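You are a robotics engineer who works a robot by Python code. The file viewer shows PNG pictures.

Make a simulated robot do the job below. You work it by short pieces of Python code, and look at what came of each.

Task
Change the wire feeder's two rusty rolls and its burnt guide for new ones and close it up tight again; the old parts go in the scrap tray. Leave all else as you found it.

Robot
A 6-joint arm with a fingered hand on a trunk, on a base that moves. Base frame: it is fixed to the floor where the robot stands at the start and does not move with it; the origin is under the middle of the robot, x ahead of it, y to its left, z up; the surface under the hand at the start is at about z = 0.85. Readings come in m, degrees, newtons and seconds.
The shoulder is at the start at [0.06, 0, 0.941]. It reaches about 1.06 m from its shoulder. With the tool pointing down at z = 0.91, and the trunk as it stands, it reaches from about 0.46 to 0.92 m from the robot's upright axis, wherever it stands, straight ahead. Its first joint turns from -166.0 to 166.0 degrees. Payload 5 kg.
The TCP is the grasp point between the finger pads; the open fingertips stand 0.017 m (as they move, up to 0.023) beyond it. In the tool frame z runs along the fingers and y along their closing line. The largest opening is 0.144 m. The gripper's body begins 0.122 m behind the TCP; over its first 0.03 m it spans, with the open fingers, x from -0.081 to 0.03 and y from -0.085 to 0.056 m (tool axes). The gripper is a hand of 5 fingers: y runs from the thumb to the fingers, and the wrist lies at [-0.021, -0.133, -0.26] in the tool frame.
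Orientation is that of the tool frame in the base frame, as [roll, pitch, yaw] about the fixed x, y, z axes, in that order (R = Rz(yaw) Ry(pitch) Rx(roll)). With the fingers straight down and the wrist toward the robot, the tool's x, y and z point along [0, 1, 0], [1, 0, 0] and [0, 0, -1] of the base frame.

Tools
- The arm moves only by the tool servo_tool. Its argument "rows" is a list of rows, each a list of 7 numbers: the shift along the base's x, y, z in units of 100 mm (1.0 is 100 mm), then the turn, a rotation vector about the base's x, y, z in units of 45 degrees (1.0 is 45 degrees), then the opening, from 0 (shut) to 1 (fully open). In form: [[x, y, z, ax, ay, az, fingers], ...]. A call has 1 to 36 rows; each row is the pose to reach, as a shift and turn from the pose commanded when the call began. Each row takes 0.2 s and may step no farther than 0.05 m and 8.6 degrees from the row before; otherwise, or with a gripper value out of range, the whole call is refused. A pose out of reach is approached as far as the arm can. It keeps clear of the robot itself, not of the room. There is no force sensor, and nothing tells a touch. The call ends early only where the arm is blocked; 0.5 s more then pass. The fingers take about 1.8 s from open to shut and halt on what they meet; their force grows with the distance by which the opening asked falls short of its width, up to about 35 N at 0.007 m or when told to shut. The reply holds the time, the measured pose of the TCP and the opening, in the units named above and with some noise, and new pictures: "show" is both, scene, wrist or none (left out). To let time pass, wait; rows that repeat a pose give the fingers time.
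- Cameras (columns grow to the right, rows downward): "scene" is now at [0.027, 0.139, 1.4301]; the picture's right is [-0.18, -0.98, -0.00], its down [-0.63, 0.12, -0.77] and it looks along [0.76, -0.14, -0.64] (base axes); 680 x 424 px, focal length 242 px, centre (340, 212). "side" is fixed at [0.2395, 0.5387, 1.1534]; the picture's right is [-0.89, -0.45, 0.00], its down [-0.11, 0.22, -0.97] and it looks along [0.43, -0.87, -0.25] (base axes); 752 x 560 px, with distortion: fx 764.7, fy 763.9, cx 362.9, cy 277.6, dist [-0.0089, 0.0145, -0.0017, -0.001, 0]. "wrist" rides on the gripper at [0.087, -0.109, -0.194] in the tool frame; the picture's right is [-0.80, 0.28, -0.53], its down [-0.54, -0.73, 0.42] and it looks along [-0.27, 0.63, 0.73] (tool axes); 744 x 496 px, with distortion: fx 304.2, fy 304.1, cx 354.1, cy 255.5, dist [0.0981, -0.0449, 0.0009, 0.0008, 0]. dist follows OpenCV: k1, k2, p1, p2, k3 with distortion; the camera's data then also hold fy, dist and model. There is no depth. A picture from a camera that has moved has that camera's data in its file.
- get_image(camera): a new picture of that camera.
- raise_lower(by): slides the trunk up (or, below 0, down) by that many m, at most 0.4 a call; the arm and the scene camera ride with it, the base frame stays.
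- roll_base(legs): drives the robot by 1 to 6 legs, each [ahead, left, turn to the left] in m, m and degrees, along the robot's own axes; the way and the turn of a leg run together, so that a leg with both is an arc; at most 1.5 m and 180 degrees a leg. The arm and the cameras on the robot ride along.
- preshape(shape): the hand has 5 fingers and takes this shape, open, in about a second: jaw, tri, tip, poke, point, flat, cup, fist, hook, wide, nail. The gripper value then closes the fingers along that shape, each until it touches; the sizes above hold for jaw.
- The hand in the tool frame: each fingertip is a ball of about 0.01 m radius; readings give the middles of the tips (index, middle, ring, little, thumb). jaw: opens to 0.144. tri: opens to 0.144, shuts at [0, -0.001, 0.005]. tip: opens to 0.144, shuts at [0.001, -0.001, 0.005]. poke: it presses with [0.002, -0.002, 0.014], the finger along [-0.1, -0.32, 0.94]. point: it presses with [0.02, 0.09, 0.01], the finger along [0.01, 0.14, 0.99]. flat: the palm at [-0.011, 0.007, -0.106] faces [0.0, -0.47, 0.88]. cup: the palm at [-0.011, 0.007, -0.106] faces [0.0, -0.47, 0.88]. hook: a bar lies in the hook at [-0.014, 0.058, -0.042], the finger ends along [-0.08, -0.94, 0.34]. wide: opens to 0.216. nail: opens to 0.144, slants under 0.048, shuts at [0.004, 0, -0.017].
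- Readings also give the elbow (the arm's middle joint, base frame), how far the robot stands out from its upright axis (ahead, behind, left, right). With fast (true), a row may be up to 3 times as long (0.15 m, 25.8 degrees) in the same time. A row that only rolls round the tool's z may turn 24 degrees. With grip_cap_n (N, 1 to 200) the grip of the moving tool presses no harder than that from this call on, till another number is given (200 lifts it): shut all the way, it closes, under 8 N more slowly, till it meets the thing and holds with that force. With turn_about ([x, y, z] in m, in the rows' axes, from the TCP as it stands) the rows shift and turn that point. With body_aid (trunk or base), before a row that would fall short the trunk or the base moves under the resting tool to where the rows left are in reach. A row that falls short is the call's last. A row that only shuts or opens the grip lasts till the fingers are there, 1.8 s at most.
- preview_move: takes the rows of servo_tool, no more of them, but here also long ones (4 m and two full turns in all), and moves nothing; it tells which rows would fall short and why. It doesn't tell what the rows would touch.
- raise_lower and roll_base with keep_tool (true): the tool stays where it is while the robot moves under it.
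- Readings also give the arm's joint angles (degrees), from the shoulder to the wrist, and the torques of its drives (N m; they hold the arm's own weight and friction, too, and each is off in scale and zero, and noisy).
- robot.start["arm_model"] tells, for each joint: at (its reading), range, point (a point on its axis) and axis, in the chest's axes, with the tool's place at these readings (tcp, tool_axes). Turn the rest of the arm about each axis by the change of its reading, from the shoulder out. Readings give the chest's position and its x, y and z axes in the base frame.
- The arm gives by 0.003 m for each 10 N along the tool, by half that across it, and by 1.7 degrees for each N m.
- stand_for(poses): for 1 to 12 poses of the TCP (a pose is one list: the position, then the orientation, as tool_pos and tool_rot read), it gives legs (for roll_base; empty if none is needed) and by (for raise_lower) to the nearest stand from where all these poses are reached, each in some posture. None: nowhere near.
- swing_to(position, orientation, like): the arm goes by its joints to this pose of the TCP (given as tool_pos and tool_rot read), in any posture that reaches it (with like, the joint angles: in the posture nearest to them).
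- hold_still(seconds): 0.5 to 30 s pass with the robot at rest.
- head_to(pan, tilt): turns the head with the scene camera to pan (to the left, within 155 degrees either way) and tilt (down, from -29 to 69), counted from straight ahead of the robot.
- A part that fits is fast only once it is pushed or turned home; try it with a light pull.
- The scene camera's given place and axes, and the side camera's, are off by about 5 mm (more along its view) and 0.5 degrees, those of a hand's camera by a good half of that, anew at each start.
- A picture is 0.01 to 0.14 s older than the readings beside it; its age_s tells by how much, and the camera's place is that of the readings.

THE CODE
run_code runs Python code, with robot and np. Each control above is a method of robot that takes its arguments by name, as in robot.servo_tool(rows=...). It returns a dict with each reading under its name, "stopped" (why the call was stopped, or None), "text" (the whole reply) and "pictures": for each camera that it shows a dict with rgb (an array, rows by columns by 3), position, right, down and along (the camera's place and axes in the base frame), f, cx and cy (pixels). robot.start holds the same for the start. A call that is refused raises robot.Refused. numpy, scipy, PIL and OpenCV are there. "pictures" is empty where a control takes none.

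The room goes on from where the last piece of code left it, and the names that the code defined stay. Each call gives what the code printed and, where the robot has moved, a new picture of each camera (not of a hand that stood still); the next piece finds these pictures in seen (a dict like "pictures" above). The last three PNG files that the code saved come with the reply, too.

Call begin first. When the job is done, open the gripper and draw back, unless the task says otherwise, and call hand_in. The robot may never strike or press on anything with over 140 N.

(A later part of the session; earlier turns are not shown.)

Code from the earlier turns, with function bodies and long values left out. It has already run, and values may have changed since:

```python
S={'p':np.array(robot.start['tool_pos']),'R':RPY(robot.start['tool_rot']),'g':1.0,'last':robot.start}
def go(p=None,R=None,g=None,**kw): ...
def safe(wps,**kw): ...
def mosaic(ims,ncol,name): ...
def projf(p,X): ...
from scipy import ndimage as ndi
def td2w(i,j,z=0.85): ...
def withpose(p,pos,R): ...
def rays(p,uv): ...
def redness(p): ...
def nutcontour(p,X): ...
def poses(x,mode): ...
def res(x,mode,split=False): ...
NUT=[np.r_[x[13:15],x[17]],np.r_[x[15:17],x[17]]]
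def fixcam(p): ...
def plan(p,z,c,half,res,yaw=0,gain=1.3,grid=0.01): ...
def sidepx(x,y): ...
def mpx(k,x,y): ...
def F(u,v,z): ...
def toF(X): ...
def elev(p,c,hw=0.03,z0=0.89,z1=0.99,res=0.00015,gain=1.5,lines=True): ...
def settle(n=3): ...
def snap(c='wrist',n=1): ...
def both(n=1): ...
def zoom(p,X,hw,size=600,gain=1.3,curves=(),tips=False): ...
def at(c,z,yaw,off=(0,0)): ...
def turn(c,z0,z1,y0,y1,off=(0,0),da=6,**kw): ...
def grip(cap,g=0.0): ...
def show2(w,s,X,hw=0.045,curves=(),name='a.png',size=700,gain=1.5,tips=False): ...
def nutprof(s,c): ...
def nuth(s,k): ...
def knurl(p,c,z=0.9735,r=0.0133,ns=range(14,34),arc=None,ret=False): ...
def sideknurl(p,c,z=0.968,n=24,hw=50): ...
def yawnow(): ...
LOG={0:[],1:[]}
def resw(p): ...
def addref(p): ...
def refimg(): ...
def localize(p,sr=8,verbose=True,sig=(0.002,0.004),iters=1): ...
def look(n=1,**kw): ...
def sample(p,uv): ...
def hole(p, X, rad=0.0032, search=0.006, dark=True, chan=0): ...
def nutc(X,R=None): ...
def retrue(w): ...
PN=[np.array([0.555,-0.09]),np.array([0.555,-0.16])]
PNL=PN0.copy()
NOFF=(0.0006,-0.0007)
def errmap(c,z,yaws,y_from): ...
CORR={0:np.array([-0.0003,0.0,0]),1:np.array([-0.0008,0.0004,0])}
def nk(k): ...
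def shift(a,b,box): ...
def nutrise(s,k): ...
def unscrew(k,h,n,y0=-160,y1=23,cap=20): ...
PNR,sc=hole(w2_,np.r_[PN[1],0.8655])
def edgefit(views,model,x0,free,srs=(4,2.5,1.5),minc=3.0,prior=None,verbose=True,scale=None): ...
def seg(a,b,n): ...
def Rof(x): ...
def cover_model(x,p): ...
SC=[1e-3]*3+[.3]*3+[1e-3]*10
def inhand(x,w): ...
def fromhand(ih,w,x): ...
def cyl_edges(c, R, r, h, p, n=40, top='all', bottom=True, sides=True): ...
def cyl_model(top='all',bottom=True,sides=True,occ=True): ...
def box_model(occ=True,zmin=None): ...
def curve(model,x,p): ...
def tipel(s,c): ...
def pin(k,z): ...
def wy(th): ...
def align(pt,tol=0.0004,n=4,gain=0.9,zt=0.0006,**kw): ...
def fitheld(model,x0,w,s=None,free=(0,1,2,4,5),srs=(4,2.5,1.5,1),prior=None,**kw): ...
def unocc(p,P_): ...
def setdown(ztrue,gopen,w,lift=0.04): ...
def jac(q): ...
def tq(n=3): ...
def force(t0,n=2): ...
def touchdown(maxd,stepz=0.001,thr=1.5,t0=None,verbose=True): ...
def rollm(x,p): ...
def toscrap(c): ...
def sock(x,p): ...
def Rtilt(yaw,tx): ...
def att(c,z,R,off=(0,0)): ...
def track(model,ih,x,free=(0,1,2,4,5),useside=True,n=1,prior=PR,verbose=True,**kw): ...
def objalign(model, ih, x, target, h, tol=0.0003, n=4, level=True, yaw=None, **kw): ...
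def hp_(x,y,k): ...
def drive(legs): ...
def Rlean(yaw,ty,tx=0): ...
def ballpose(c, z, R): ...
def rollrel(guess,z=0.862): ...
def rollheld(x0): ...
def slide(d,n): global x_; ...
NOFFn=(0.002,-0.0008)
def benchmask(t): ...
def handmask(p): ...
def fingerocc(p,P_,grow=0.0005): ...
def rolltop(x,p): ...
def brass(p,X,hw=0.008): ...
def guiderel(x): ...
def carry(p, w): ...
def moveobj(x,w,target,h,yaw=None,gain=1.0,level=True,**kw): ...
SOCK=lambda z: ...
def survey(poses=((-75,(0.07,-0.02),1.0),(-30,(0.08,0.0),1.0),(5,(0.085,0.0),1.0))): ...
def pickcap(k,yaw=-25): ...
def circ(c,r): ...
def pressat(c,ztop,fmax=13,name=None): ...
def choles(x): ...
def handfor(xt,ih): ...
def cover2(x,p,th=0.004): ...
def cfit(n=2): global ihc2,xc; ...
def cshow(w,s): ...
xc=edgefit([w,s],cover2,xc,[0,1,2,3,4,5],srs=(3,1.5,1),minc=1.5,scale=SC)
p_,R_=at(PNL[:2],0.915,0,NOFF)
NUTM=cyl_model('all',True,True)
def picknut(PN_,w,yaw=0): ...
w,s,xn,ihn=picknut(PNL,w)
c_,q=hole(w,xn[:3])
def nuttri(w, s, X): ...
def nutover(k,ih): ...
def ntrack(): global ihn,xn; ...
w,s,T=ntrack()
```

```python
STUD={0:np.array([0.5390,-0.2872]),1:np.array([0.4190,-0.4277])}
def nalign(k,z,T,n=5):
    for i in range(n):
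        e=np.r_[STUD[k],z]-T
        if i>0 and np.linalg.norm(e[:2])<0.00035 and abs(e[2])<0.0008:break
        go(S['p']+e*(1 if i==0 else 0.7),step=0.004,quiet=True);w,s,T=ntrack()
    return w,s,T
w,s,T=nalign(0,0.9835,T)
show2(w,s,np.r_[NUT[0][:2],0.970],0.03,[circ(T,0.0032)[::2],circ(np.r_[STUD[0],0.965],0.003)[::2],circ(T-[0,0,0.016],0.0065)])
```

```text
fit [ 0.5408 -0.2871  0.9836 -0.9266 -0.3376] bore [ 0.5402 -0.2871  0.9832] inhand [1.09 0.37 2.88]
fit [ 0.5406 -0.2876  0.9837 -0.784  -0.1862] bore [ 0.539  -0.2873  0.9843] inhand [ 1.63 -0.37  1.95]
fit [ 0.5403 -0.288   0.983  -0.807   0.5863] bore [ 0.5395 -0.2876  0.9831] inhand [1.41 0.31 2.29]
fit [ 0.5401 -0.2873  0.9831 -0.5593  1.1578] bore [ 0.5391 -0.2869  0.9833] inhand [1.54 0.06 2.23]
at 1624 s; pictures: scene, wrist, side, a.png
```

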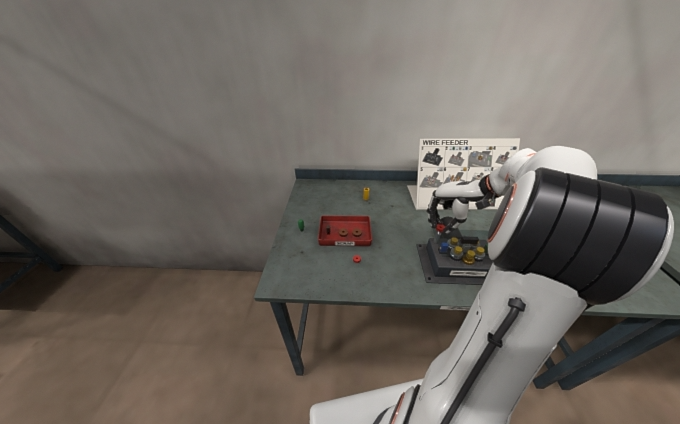

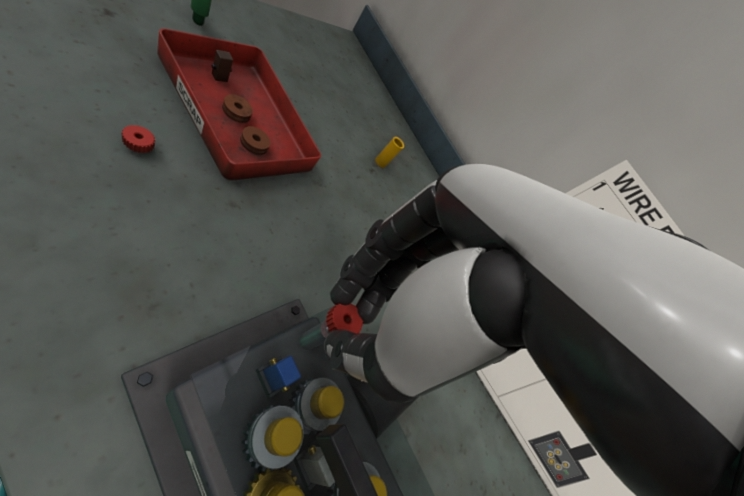

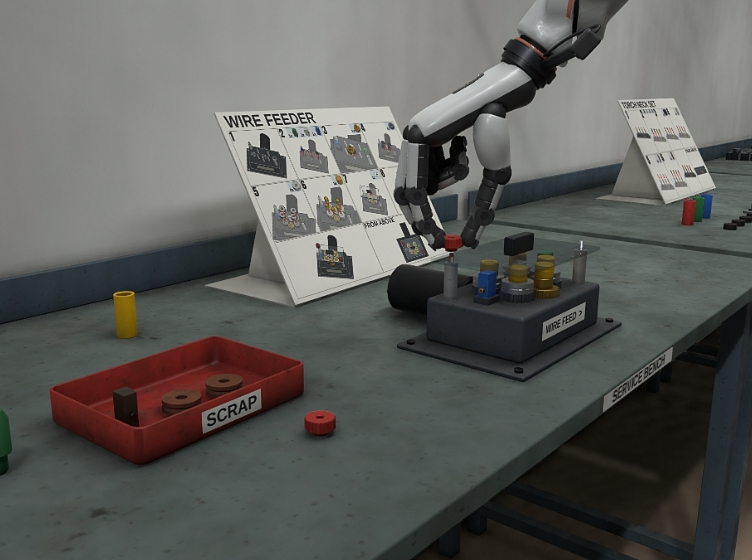

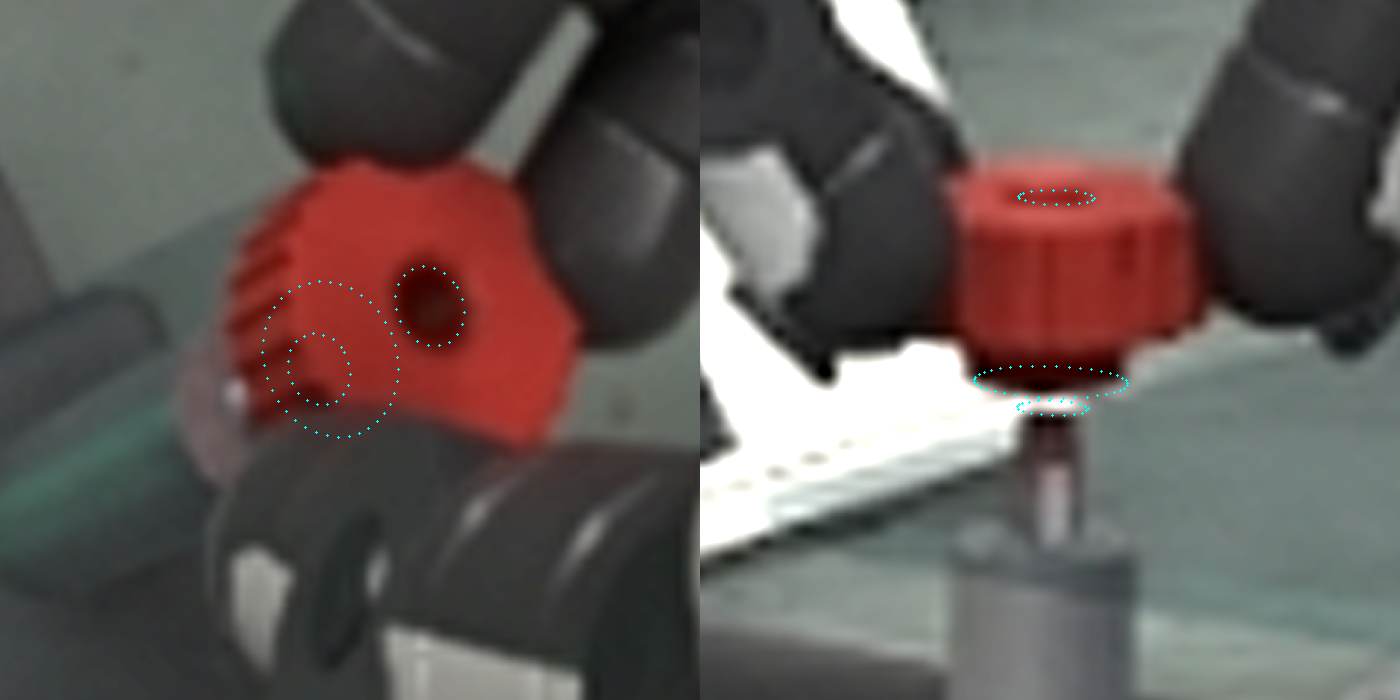

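```python
go(S['p']+[-0.0002,-0.0001,0],quiet=True)
t0=tq(3);d,f=touchdown(0.008,0.001,2.5,t0)
w,s,T=ntrack();print('rise',nutrise(s,0),S['p'],w['tp'])
show2(w,s,np.r_[NUT[0][:2],0.970],0.03,[circ(T,0.0032)[::2],circ(T-[0,0,0.016],0.0065)])
```

```text
[(1.0, [0.1, -0.0, -0.0]), (2.0, [0.1, -0.1, 0.0]), (3.0, [0.2, -0.0, -0.1]), (4.0, [0.1, -0.1, 0.0]), (5.0, [0.0, -2.0, -0.2]), (6.0, [0.6, -2.4, 1.5]), (7.0, [0.5, -2.4, 3.4])]
fit [ 0.5392 -0.2876  0.9779  0.129   0.778 ] bore [ 0.5384 -0.2872  0.9784] inhand [ 1.3  -0.26  1.62]
rise 0.004825 [ 0.5388 -0.2882  0.9791] [ 0.5391 -0.2883  0.98  ]
at 1635 s; pictures: scene, wrist, side, a.png
```

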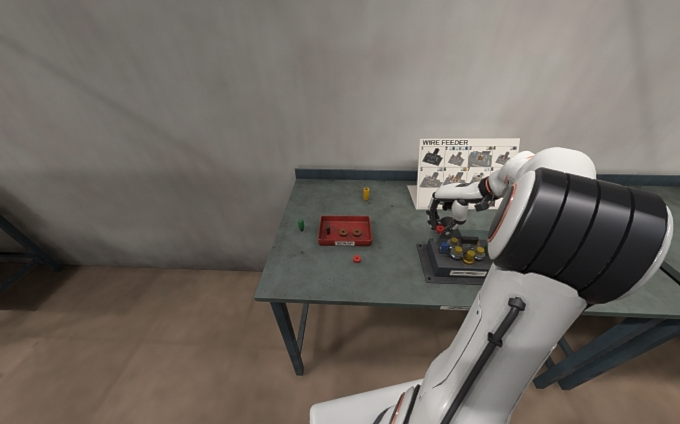

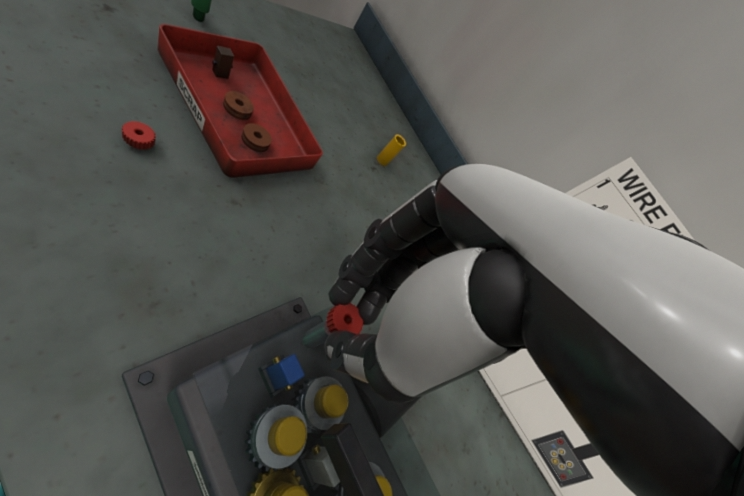

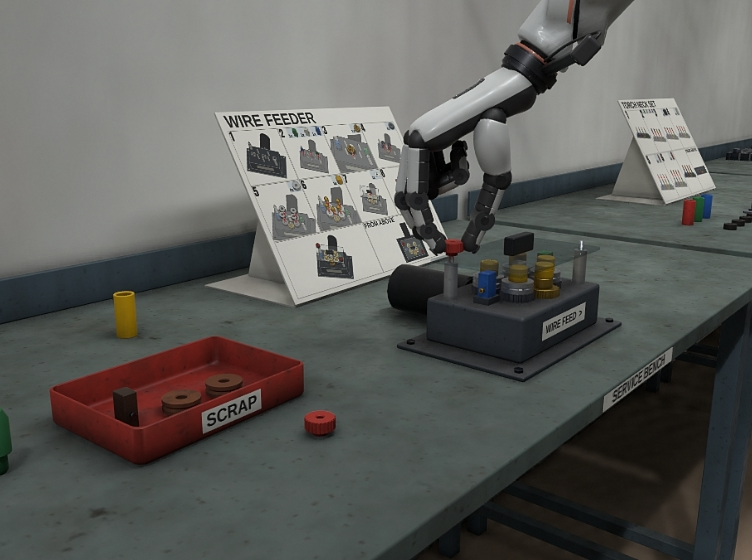

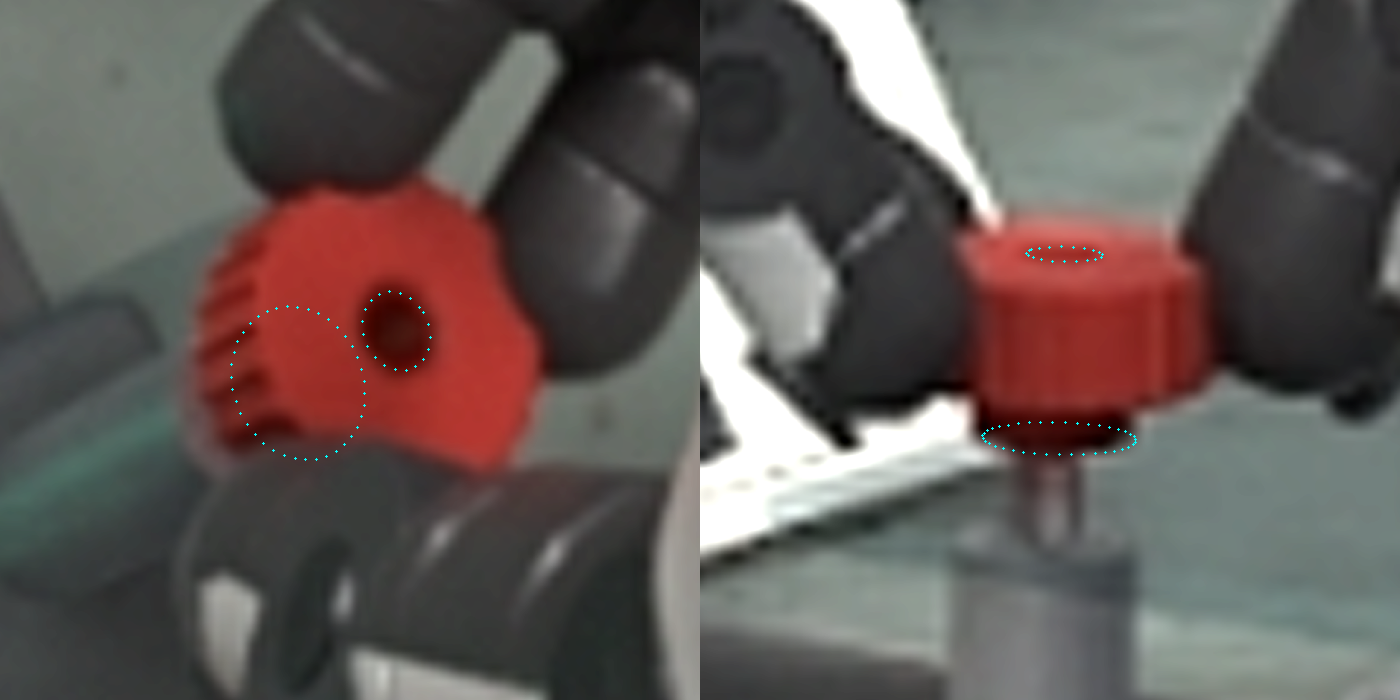

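```python
offn=(0.0012,-0.0002)
print(S['p']+S['R'].apply([*offn,0]),nk(0))
z=S['p'][2]
turn(nk(0),z,z-0.0005,23,-160,offn,quiet=True);S['yaw']=-160
settle(2);t1=tq(2);go(S['p']+[0,0,0.003],step=0.0015,quiet=True);print('pull',force(t1));w,s=look(2);print(w['tp'],S['p'])
show2(w,s,np.r_[NUT[0][:2],0.970],0.03)
go(S['p']-[0,0,0.002],quiet=True)
```

```text
[ 0.5381 -0.2872  0.9791] [ 0.539  -0.2871  0.9726]
pull [ 2.   0.3 -7. ]
loc n=140 res=0.09px true-read [ 0.2 -0.2  0.3] true-cmd [ 1.   0.5 -1.6] [-0.22  0.07 -0.03]
[ 0.5394 -0.2856  0.98  ] [ 0.5384 -0.2861  0.9816]
at 1645 s; pictures: scene, wrist, side, a.png
```

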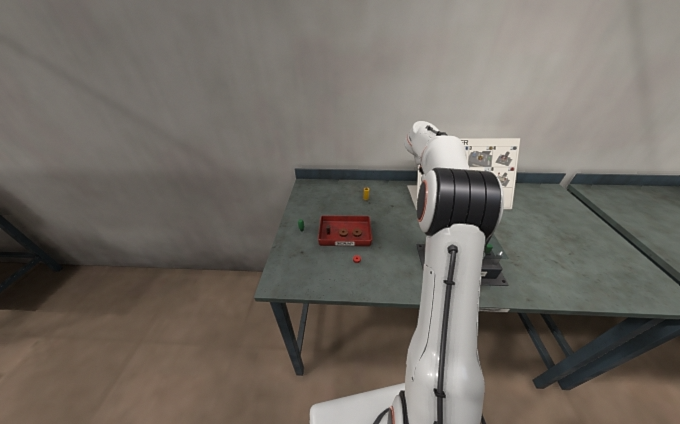

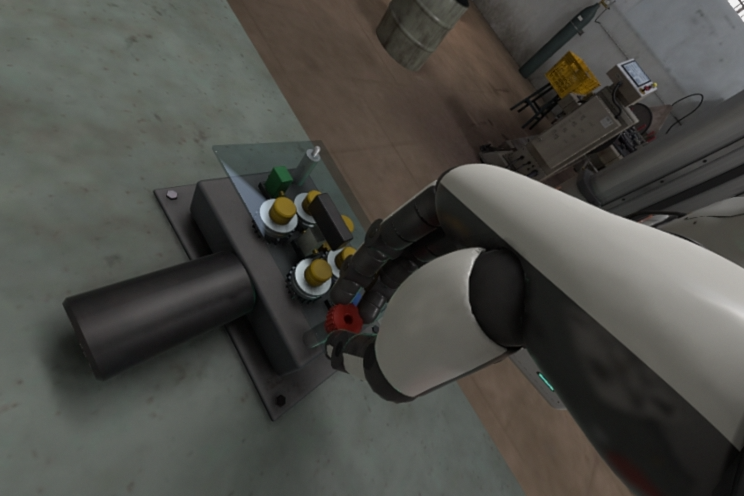

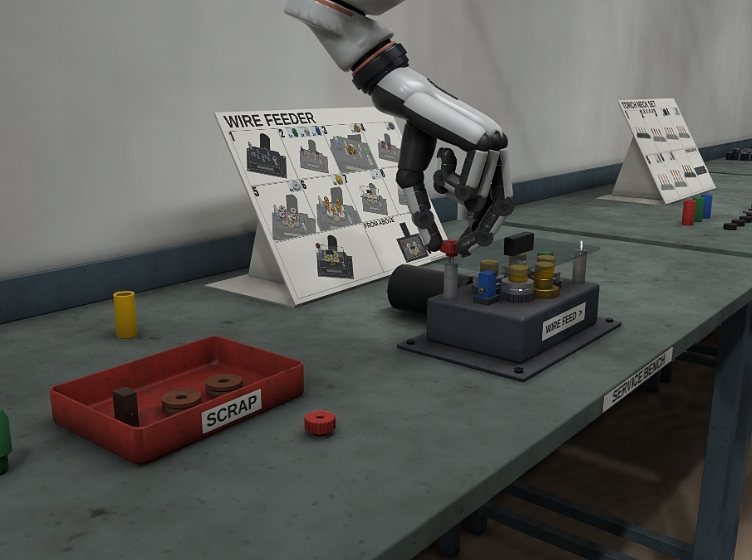

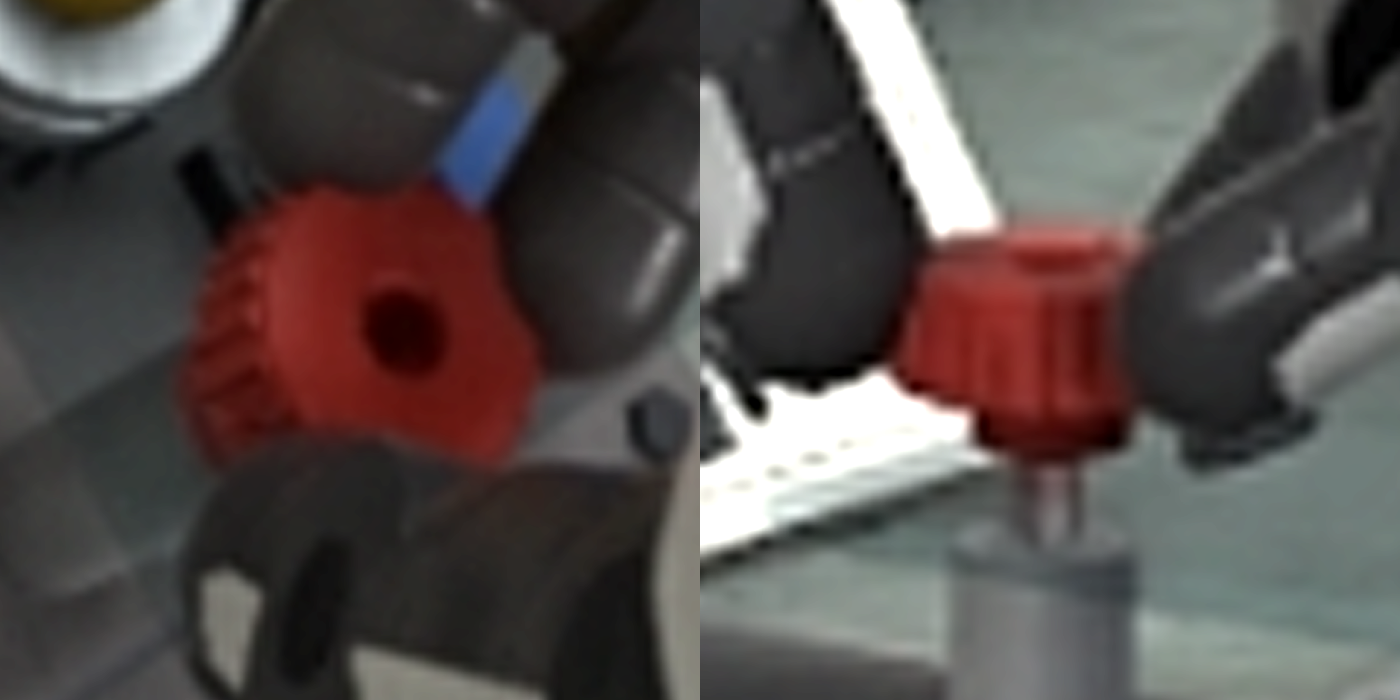

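```python
SL={0:[],1:[]}
def back(k,h):
    go(g=0.3,quiet=True);z=0.9752+h
    turn(nk(k),S['p'][2],z,S['yaw'],23,NOFF,da=7.5,quiet=True);S['yaw']=23;settle(2)
    w,s=both(2);hn=nutrise(s,k);SL[k].append(round(hn*1e3,2));print('rise %.2f'%(hn*1e3));return hn,w,s
def screw(k,h,n,cap=20,stop=0.0009):
    for i in range(n):
        z=0.9752+h
        go(*at(nk(k),z,23,NOFF),quiet=True);go(g=0,quiet=True,grip_cap_n=cap);settle(2)
        turn(nk(k),z,z-0.0005,23,-160,NOFF,quiet=True);S['yaw']=-160
        hn,w,s=back(k,h-0.0005)
        if h-hn<0.00015 or hn<stop:return hn,w,s
        h=hn
    return h,w,s
h,w,s=back(0,0.0044)
h,w,s=screw(0,h,4)
show2(w,s,np.r_[NUT[0][:2],0.968],0.03)
```

```text
rise 4.30
rise 3.75
rise 3.28
rise 2.83
rise 2.33
at 1753 s; pictures: scene, wrist, side, a.png
```

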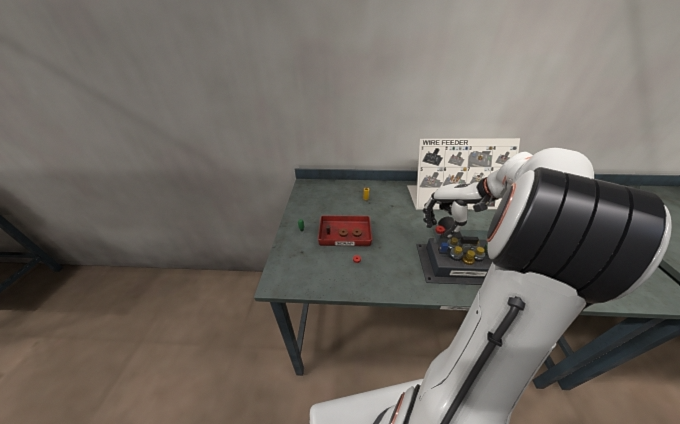

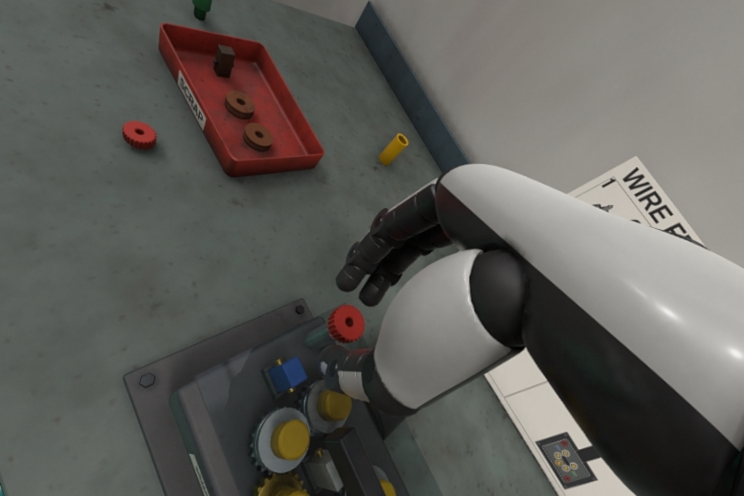

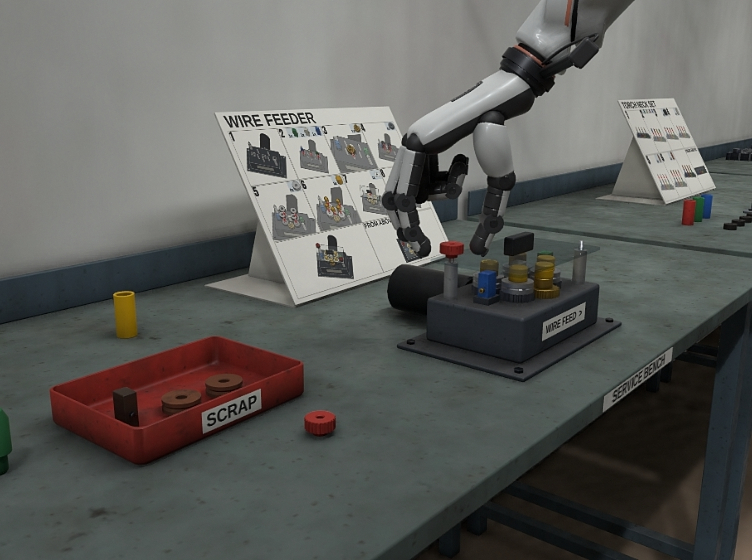

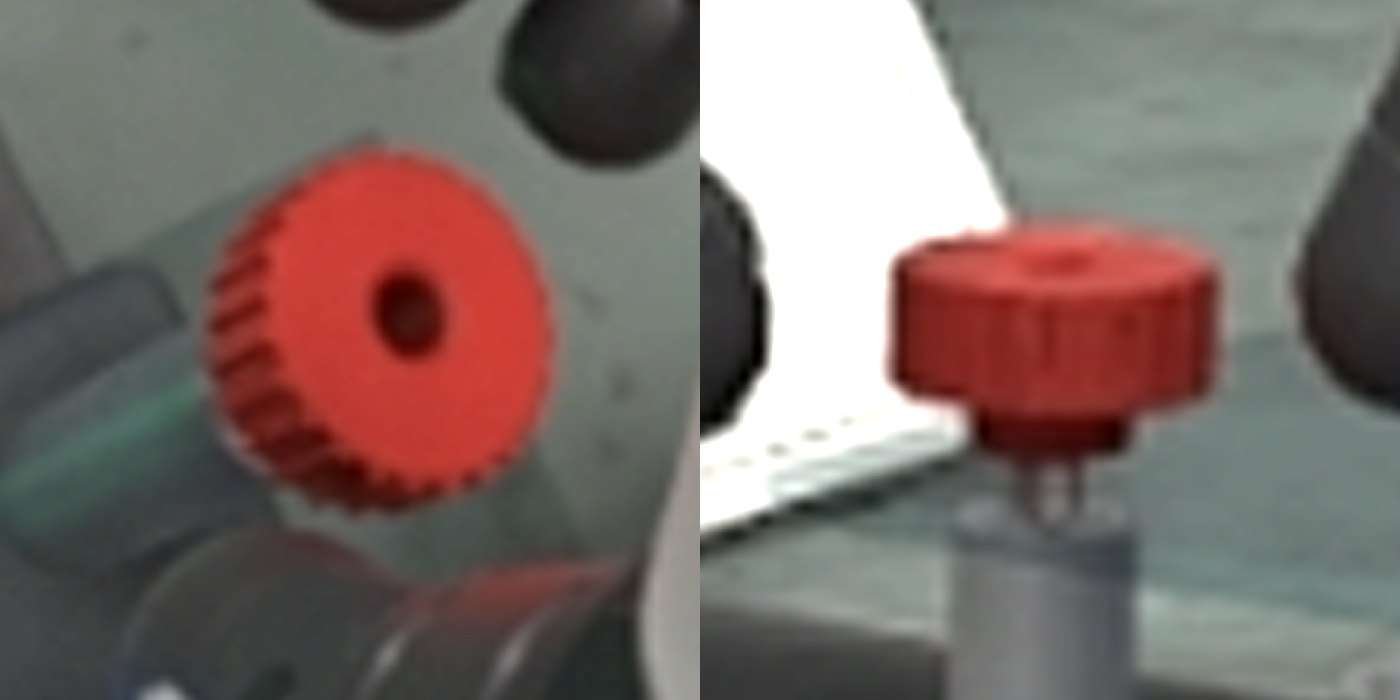

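```python
h,w,s=screw(0,h,3)
```

```text
rise 1.80
rise 1.25
rise 0.73
at 1823 s; pictures: scene, wrist, side
```

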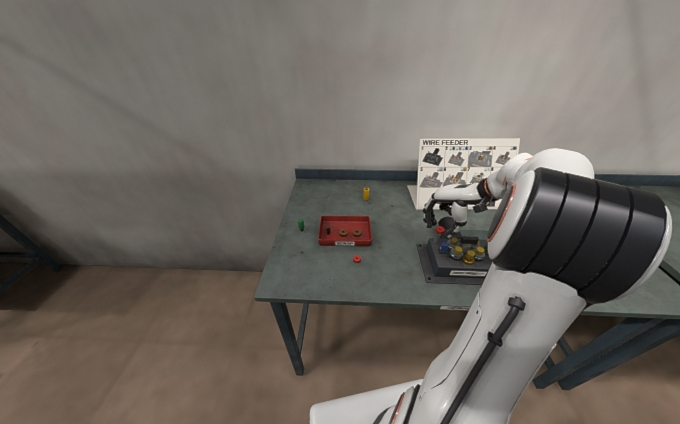

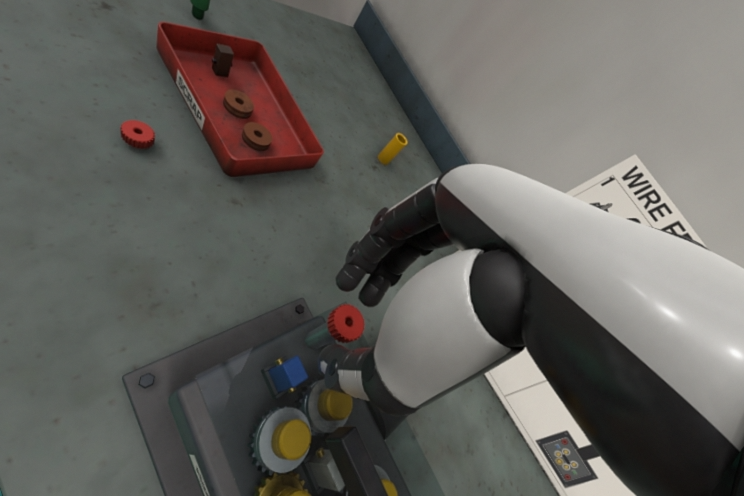

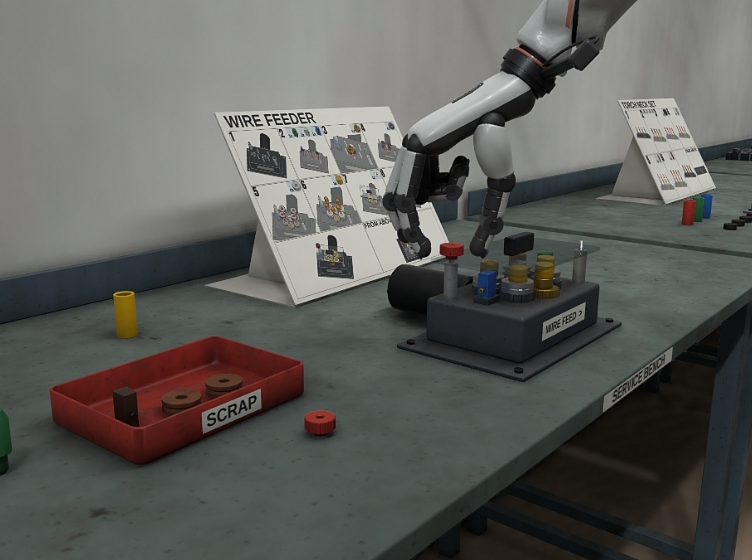

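```python
def ribphase(w,k,ztop,yaw):
    # phase of the knurl (degrees, modulo 15) in the hand's frame
    T,_=hole(w,np.r_[STUD[k],ztop],0.0032,0.005)
    d=w['position']-T;a0=np.arctan2(d[1],d[0]);th=a0+np.radians(np.linspace(-55,5,120));out=0;rows=[]
    for dz in np.linspace(0.002,0.008,7):
        uv=projf(w,np.c_[T[0]+.0135*np.cos(th),T[1]+.0135*np.sin(th),ztop-dz+0*th]);v=ndi.map_coordinates(w['rgb'][...,0].astype('f4'),[uv[:,1],uv[:,0]],order=3);rows.append(v)
    v=np.mean(rows,0);v=v-ndi.gaussian_filter1d(v,14);out=(v*np.hanning(120)*np.exp(-1j*24*(th-a0))).mean()
    return round(abs(out),2),round(float((-np.degrees(np.angle(out))/24)%15),1),T
z=0.9752+h
go(*at(nk(0),z,23,NOFF),quiet=True);go(g=0,quiet=True,grip_cap_n=20);settle(2)
FS=[]
def fine(k,z0,ys,ztop):
    for y in ys:
        turn(nk(k),S['p'][2],z0,S['yaw'],y,NOFF,quiet=True) if y!=S['yaw'] else None
        S['yaw']=y;t=[settle(1) for i in range(2)];w,s=both(1);a,ph,T=ribphase(w,k,ztop,y)
        tips=np.mean([r['fingertips'] for r in t],0)
        print(y,'J7 %.2f'%np.mean([r['joint torques'][6] for r in t]),'yaw read %.1f'%(np.mean([r['tool_rot'][2] for r in t])-90),'rib',a,ph,'tips',(tips[[0,1,4],:2]*1e3).round(1).ravel())
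        FS.append((y,w,T))
fine(0,z-0.0002,list(range(23,-161,-20))+[-160],0.9735)
mosaic([zoom(w_,T_,0.022,300,1.8) for y,w_,T_ in FS],6,'a.png')
```

```text
23 J7 0.14 yaw read 22.8 rib 2.53 10.0 tips [ 13.1  15.3 -13.2  15.4  -0.2 -23.4]
3 J7 0.13 yaw read 3.2 rib 2.28 15.0 tips [ 13.2  15.2 -11.3  16.3  -1.4 -23. ]
-17 J7 0.17 yaw read -17.0 rib 1.6 12.8 tips [ 13.   14.8 -13.5  14.2  -0.2 -23.2]
-37 J7 0.22 yaw read -37.1 rib 0.73 13.5 tips [ 13.4  14.4 -12.2  15.6  -0.5 -22. ]
-57 J7 0.15 yaw read -56.8 rib 0.18 13.1 tips [ 12.7  15.7 -12.8  14.4  -0.5 -22. ]
-77 J7 0.08 yaw read -76.8 rib 0.41 4.5 tips [ 11.8  15.3 -12.8  14.4  -1.4 -21.5]
-97 J7 0.04 yaw read -97.2 rib 0.99 12.4 tips [ 13.5  15.  -12.8  14.4  -1.4 -21.5]
-117 J7 -0.15 yaw read -117.1 rib 1.27 11.8 tips [ 12.8  15.  -12.8  14.4  -1.4 -21.5]
-137 J7 0.00 yaw read -137.2 rib 1.32 10.9 tips [ 12.8  15.  -12.8  14.4   0.3 -21.4]
-157 J7 -0.17 yaw read -157.1 rib 1.3 11.9 tips [ 12.8  15.  -12.8  14.4   0.3 -21.4]
-160 J7 -0.15 yaw read -160.1 rib 0.93 12.0 tips [ 12.8  15.  -12.8  14.4   0.3 -21.4]
at 1851 s; pictures: scene, wrist, side, a.png
```

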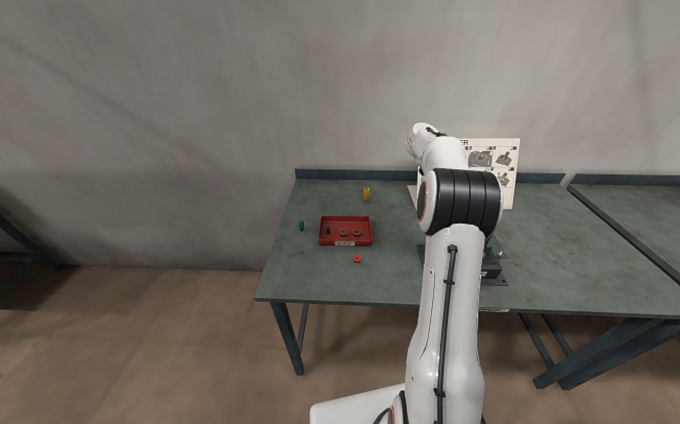

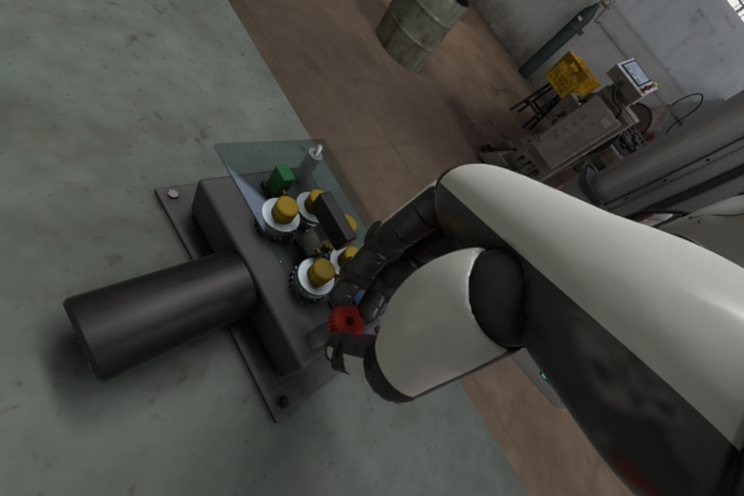

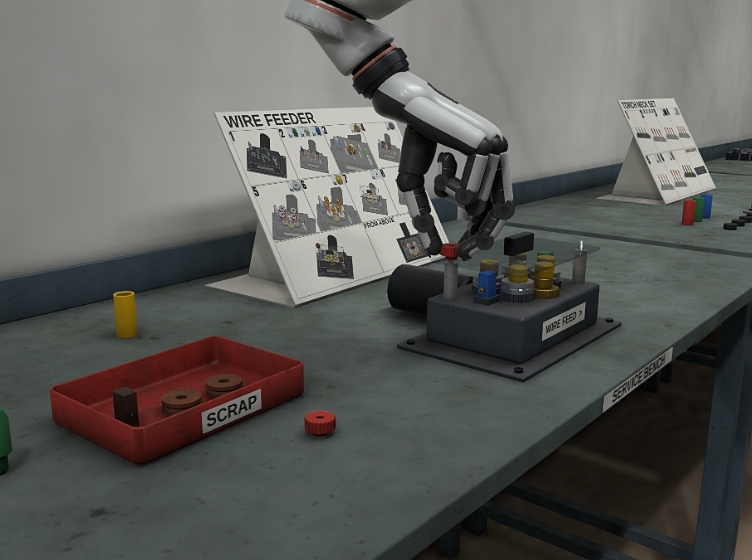

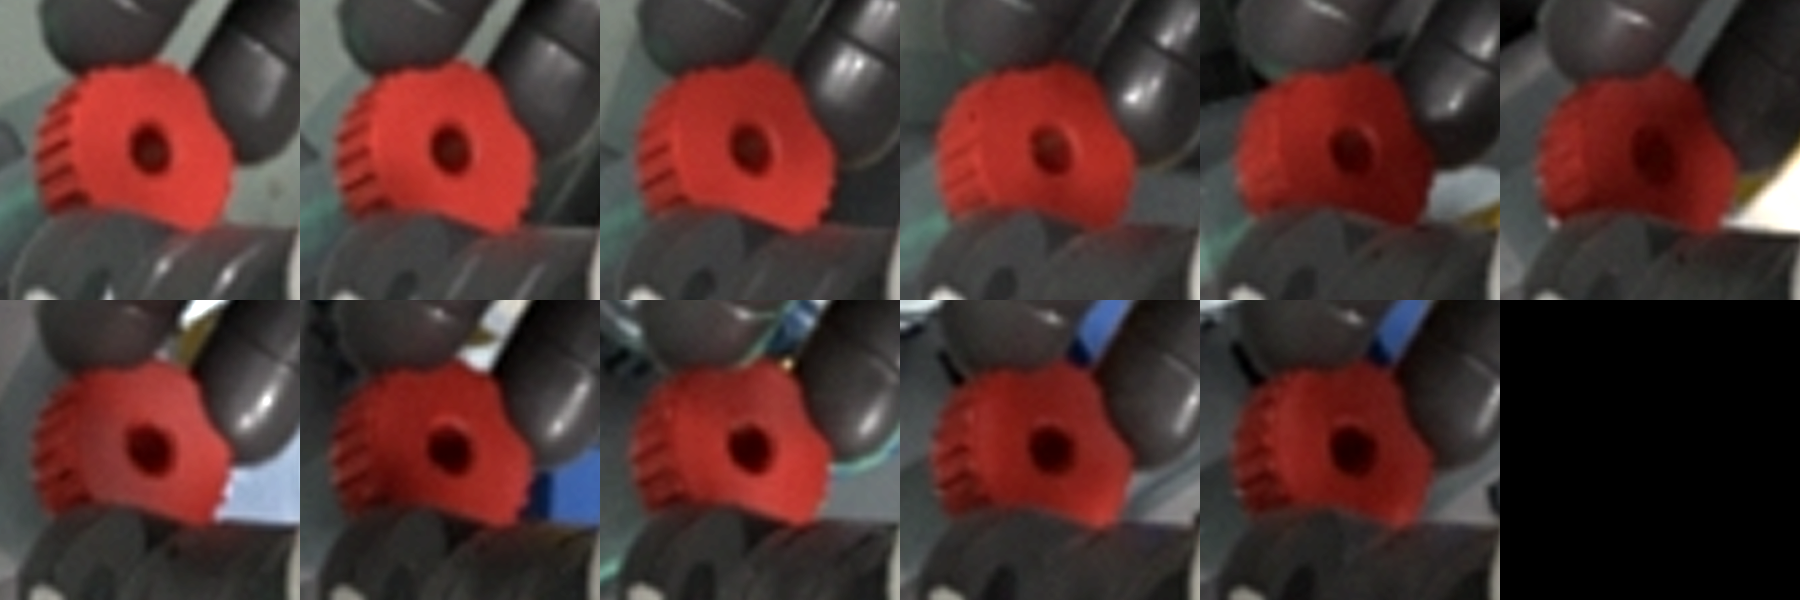

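```python
h,w,s=back(0,0.0002);print(knurl(w,STUD[0],0.9732),sideknurl(s,NUT[0]))
z=0.9754
go(*at(nk(0),z,23,NOFF),quiet=True);go(g=0,quiet=True,grip_cap_n=20);settle(2)
FS=[]
fine(0,z,list(range(23,-98,-5)),0.973)
mosaic([zoom(w_,T_,0.022,220,1.8) for y,w_,T_ in FS],9,'a.png')
```

```text
rise 0.28
(22, np.float64(0.57), 4.9) (np.float64(2.09), 11.9)
23 J7 0.07 yaw read 22.7 rib 2.64 11.6 tips [ 12.2  15.9 -12.3  15.4  -0.5 -22.4]
18 J7 0.04 yaw read 17.9 rib 2.71 14.2 tips [ 13.4  15.  -12.3  15.4  -1.3 -22.3]
13 J7 0.11 yaw read 13.1 rib 2.67 13.3 tips [ 12.7  14.9 -12.3  15.4  -0.2 -22. ]
8 J7 0.11 yaw read 8.2 rib 2.29 14.1 tips [ 13.   15.  -12.3  15.3  -0.5 -22.3]
3 J7 0.09 yaw read 3.0 rib 2.39 14.9 tips [ 13.6  14.9 -12.9  15.4  -0.5 -21.5]
-2 J7 0.06 yaw read -2.0 rib 2.09 14.2 tips [ 13.6  14.9 -12.9  15.4   0.  -21.6]
-7 J7 0.17 yaw read -7.2 rib 1.9 14.9 tips [ 13.6  14.9 -12.9  15.4  -1.4 -22.9]
-12 J7 0.06 yaw read -12.0 rib 2.09 14.8 tips [ 13.6  14.9 -12.9  15.4  -1.3 -22.5]
-17 J7 0.14 yaw read -16.9 rib 1.69 13.9 tips [ 12.6  15.  -12.9  15.4  -1.6 -22.8]
-22 J7 0.18 yaw read -21.6 rib 1.31 1.4 tips [ 12.4  15.2 -13.   16.   -1.  -21.4]
-27 J7 0.17 yaw read -26.9 rib 1.47 1.5 tips [ 11.4  15.7 -12.3  15.7  -1.  -21.4]
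-32 J7 0.18 yaw read -32.0 rib 1.24 14.6 tips [ 13.3  14.7 -12.3  15.7  -0.3 -22.1]
-37 J7 0.21 yaw read -37.0 rib 0.8 14.0 tips [ 12.8  15.8 -13.3  15.2  -0.3 -22.1]
-42 J7 0.15 yaw read -42.0 rib 0.74 14.5 tips [ 13.3  16.3 -12.4  16.4  -1.2 -21.6]
-47 J7 0.14 yaw read -46.8 rib 0.34 14.4 tips [ 13.   16.2 -12.   16.2  -0.8 -21.6]
-52 J7 0.15 yaw read -51.9 rib 0.16 14.6 tips [ 13.2  16.  -13.1  16.2  -0.1 -22.2]
-57 J7 0.08 yaw read -57.0 rib 0.48 14.8 tips [ 12.6  15.5 -13.1  16.2  -0.1 -22.2]
-62 J7 0.07 yaw read -62.1 rib 0.16 12.5 tips [ 13.7  16.6 -12.4  15.6  -1.  -21.4]
-67 J7 0.10 yaw read -67.0 rib 0.2 11.4 tips [ 13.4  15.6 -13.6  16.2  -1.1 -21.9]
-72 J7 0.08 yaw read -71.8 rib 0.1 0.7 tips [ 12.7  16.  -12.6  16.3  -1.2 -20.6]
-77 J7 0.10 yaw read -76.9 rib 0.15 1.0 tips [ 12.3  15.7 -12.1  16.6  -0.1 -21.6]
-82 J7 0.08 yaw read -82.1 rib 0.15 12.8 tips [ 11.5  16.3 -11.8  15.5  -1.2 -22. ]
-87 J7 0.05 yaw read -86.8 rib 0.18 1.7 tips [ 12.9  15.1 -13.3  14.7  -1.3 -21.4]
-92 J7 0.08 yaw read -91.9 rib 0.62 14.6 tips [ 13.4  15.8 -12.2  15.6   0.3 -21.6]
-97 J7 0.11 yaw read -96.9 rib 1.07 13.9 tips [ 13.   16.1 -11.6  16.1  -0.5 -22.2]
at 1918 s; pictures: scene, wrist, side, a.png
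```

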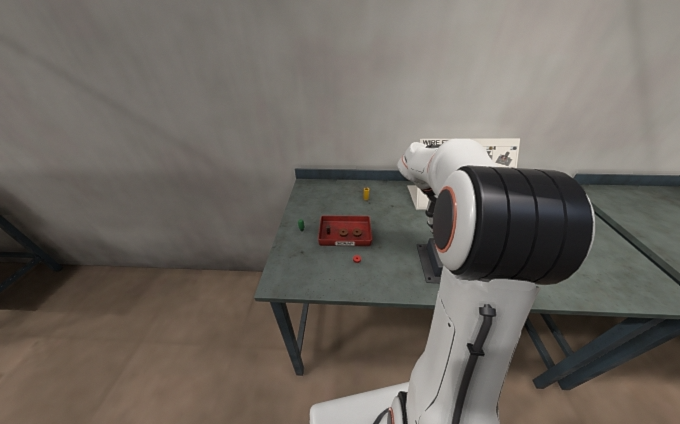

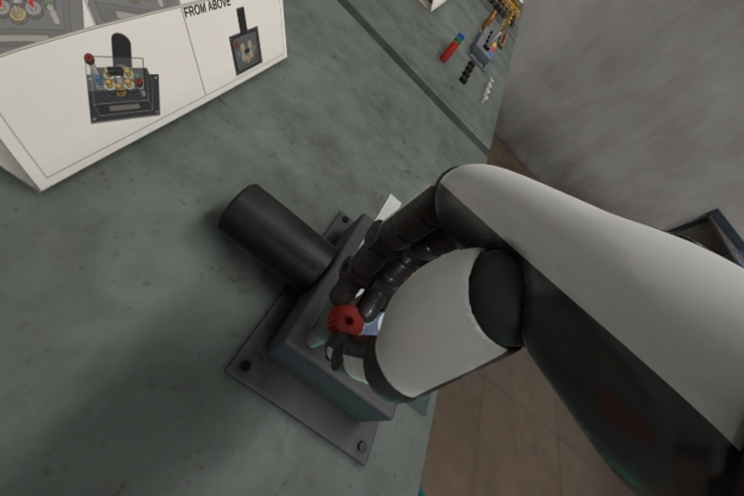

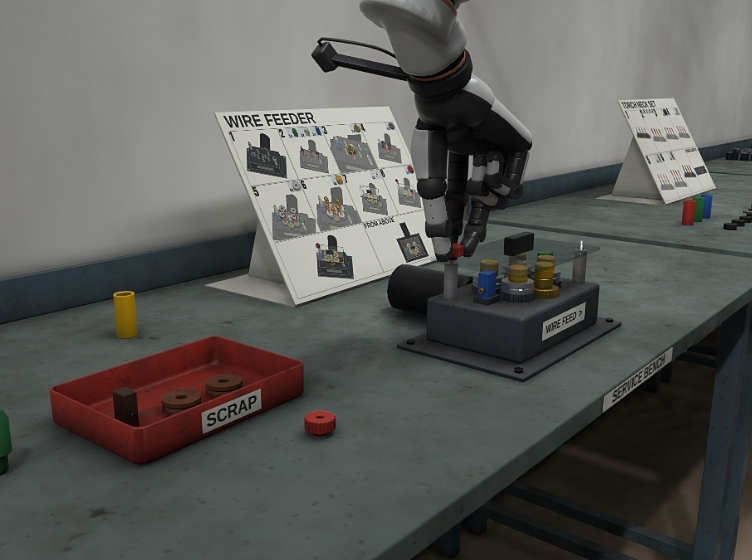

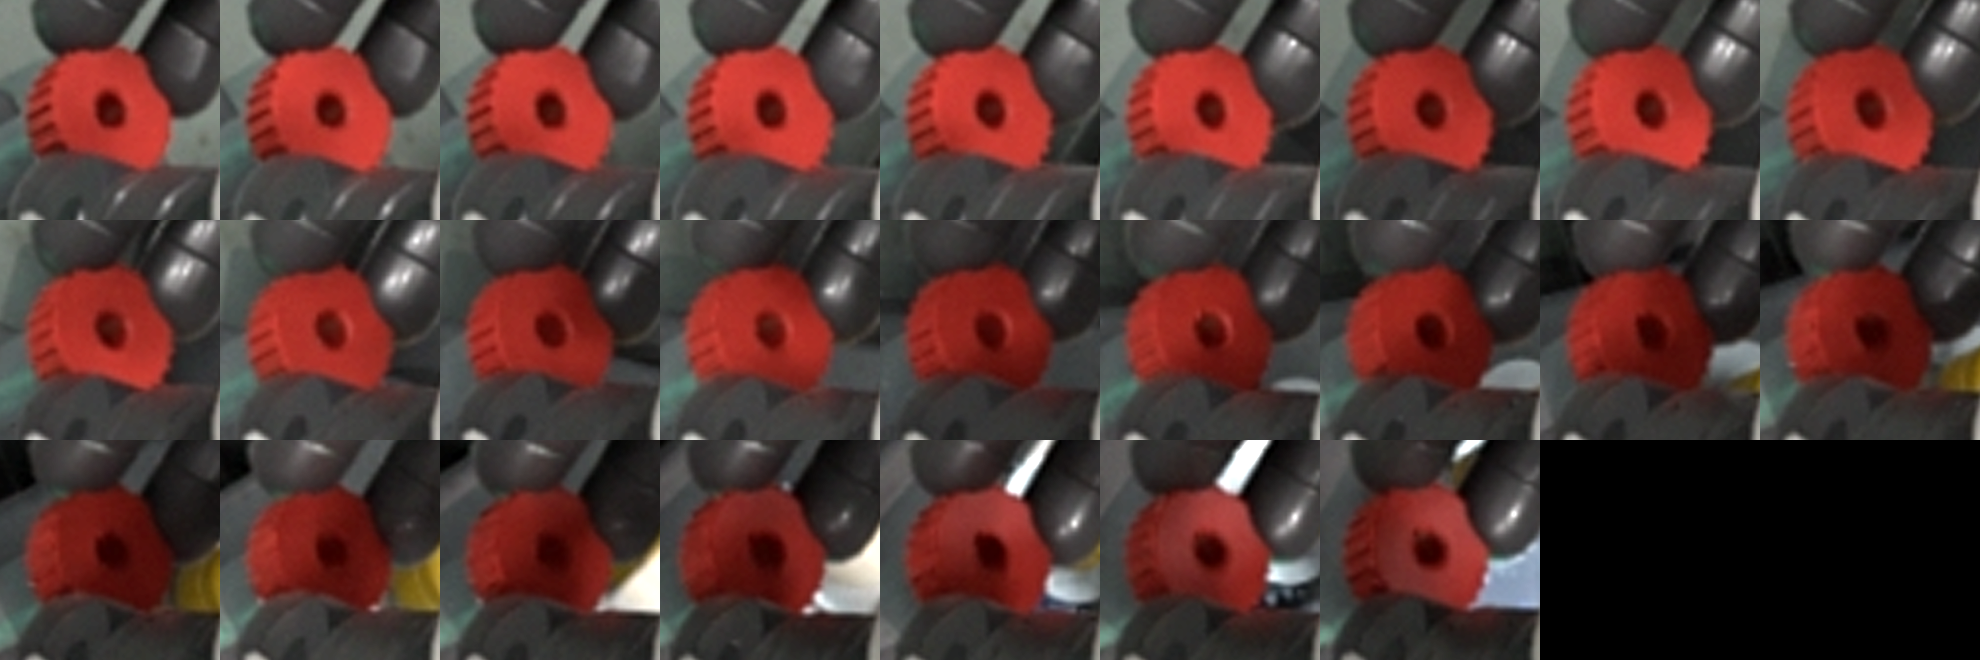

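```python
h,w,s=back(0,0.0);print(sideknurl(s,NUT[0]))
z=0.9752
go(*at(nk(0),z,23,NOFF),quiet=True);go(g=0,quiet=True,grip_cap_n=20);settle(2)
FS=[]
fine(0,z,list(range(23,-38,-5)),0.973)
mosaic([zoom(w_,T_,0.022,270,1.8) for y,w_,T_ in FS],7,'a.png')
```

```text
rise -0.08
(np.float64(2.78), 0.1)
23 J7 0.05 yaw read 22.9 rib 2.7 2.1 tips [ 13.5  14.5 -12.4  17.2   0.  -21.3]
18 J7 0.01 yaw read 18.0 rib 2.49 2.8 tips [ 12.2  15.5 -11.9  16.8   0.  -21.3]
13 J7 0.08 yaw read 13.1 rib 2.66 2.3 tips [ 12.2  15.2 -11.7  16.7   0.  -21.3]
8 J7 0.08 yaw read 8.3 rib 2.41 3.8 tips [ 12.2  15.2 -12.8  17.2   0.3 -22. ]
3 J7 -0.01 yaw read 3.0 rib 2.41 1.7 tips [ 11.8  14.8 -13.2  16.8   0.3 -22. ]
-2 J7 0.11 yaw read -1.7 rib 2.14 2.3 tips [ 12.2  14.9 -12.4  16.2   0.3 -22. ]
-7 J7 -0.01 yaw read -7.0 rib 1.82 4.7 tips [ 12.9  13.5 -12.6  16.4   0.  -21.5]
-12 J7 -0.01 yaw read -11.8 rib 1.65 4.9 tips [ 12.9  13.5 -12.2  15.6  -0.4 -22. ]
-17 J7 0.01 yaw read -16.8 rib 1.86 3.9 tips [ 12.9  13.5 -12.3  16.8  -0.6 -22.3]
-22 J7 0.01 yaw read -22.0 rib 1.38 3.1 tips [ 13.3  14.9 -11.2  16.   -0.7 -22.6]
-27 J7 0.01 yaw read -26.8 rib 1.33 3.8 tips [ 13.3  14.9 -11.2  16.   -0.7 -22.6]
-32 J7 -0.02 yaw read -32.2 rib 1.18 3.7 tips [ 12.8  15.6 -11.8  16.4  -0.7 -22.6]
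-37 J7 -0.03 yaw read -36.8 rib 0.78 5.0 tips [ 12.8  15.6 -12.3  16.8  -0.7 -22.6]
at 1952 s; pictures: scene, wrist, side, a.png
```

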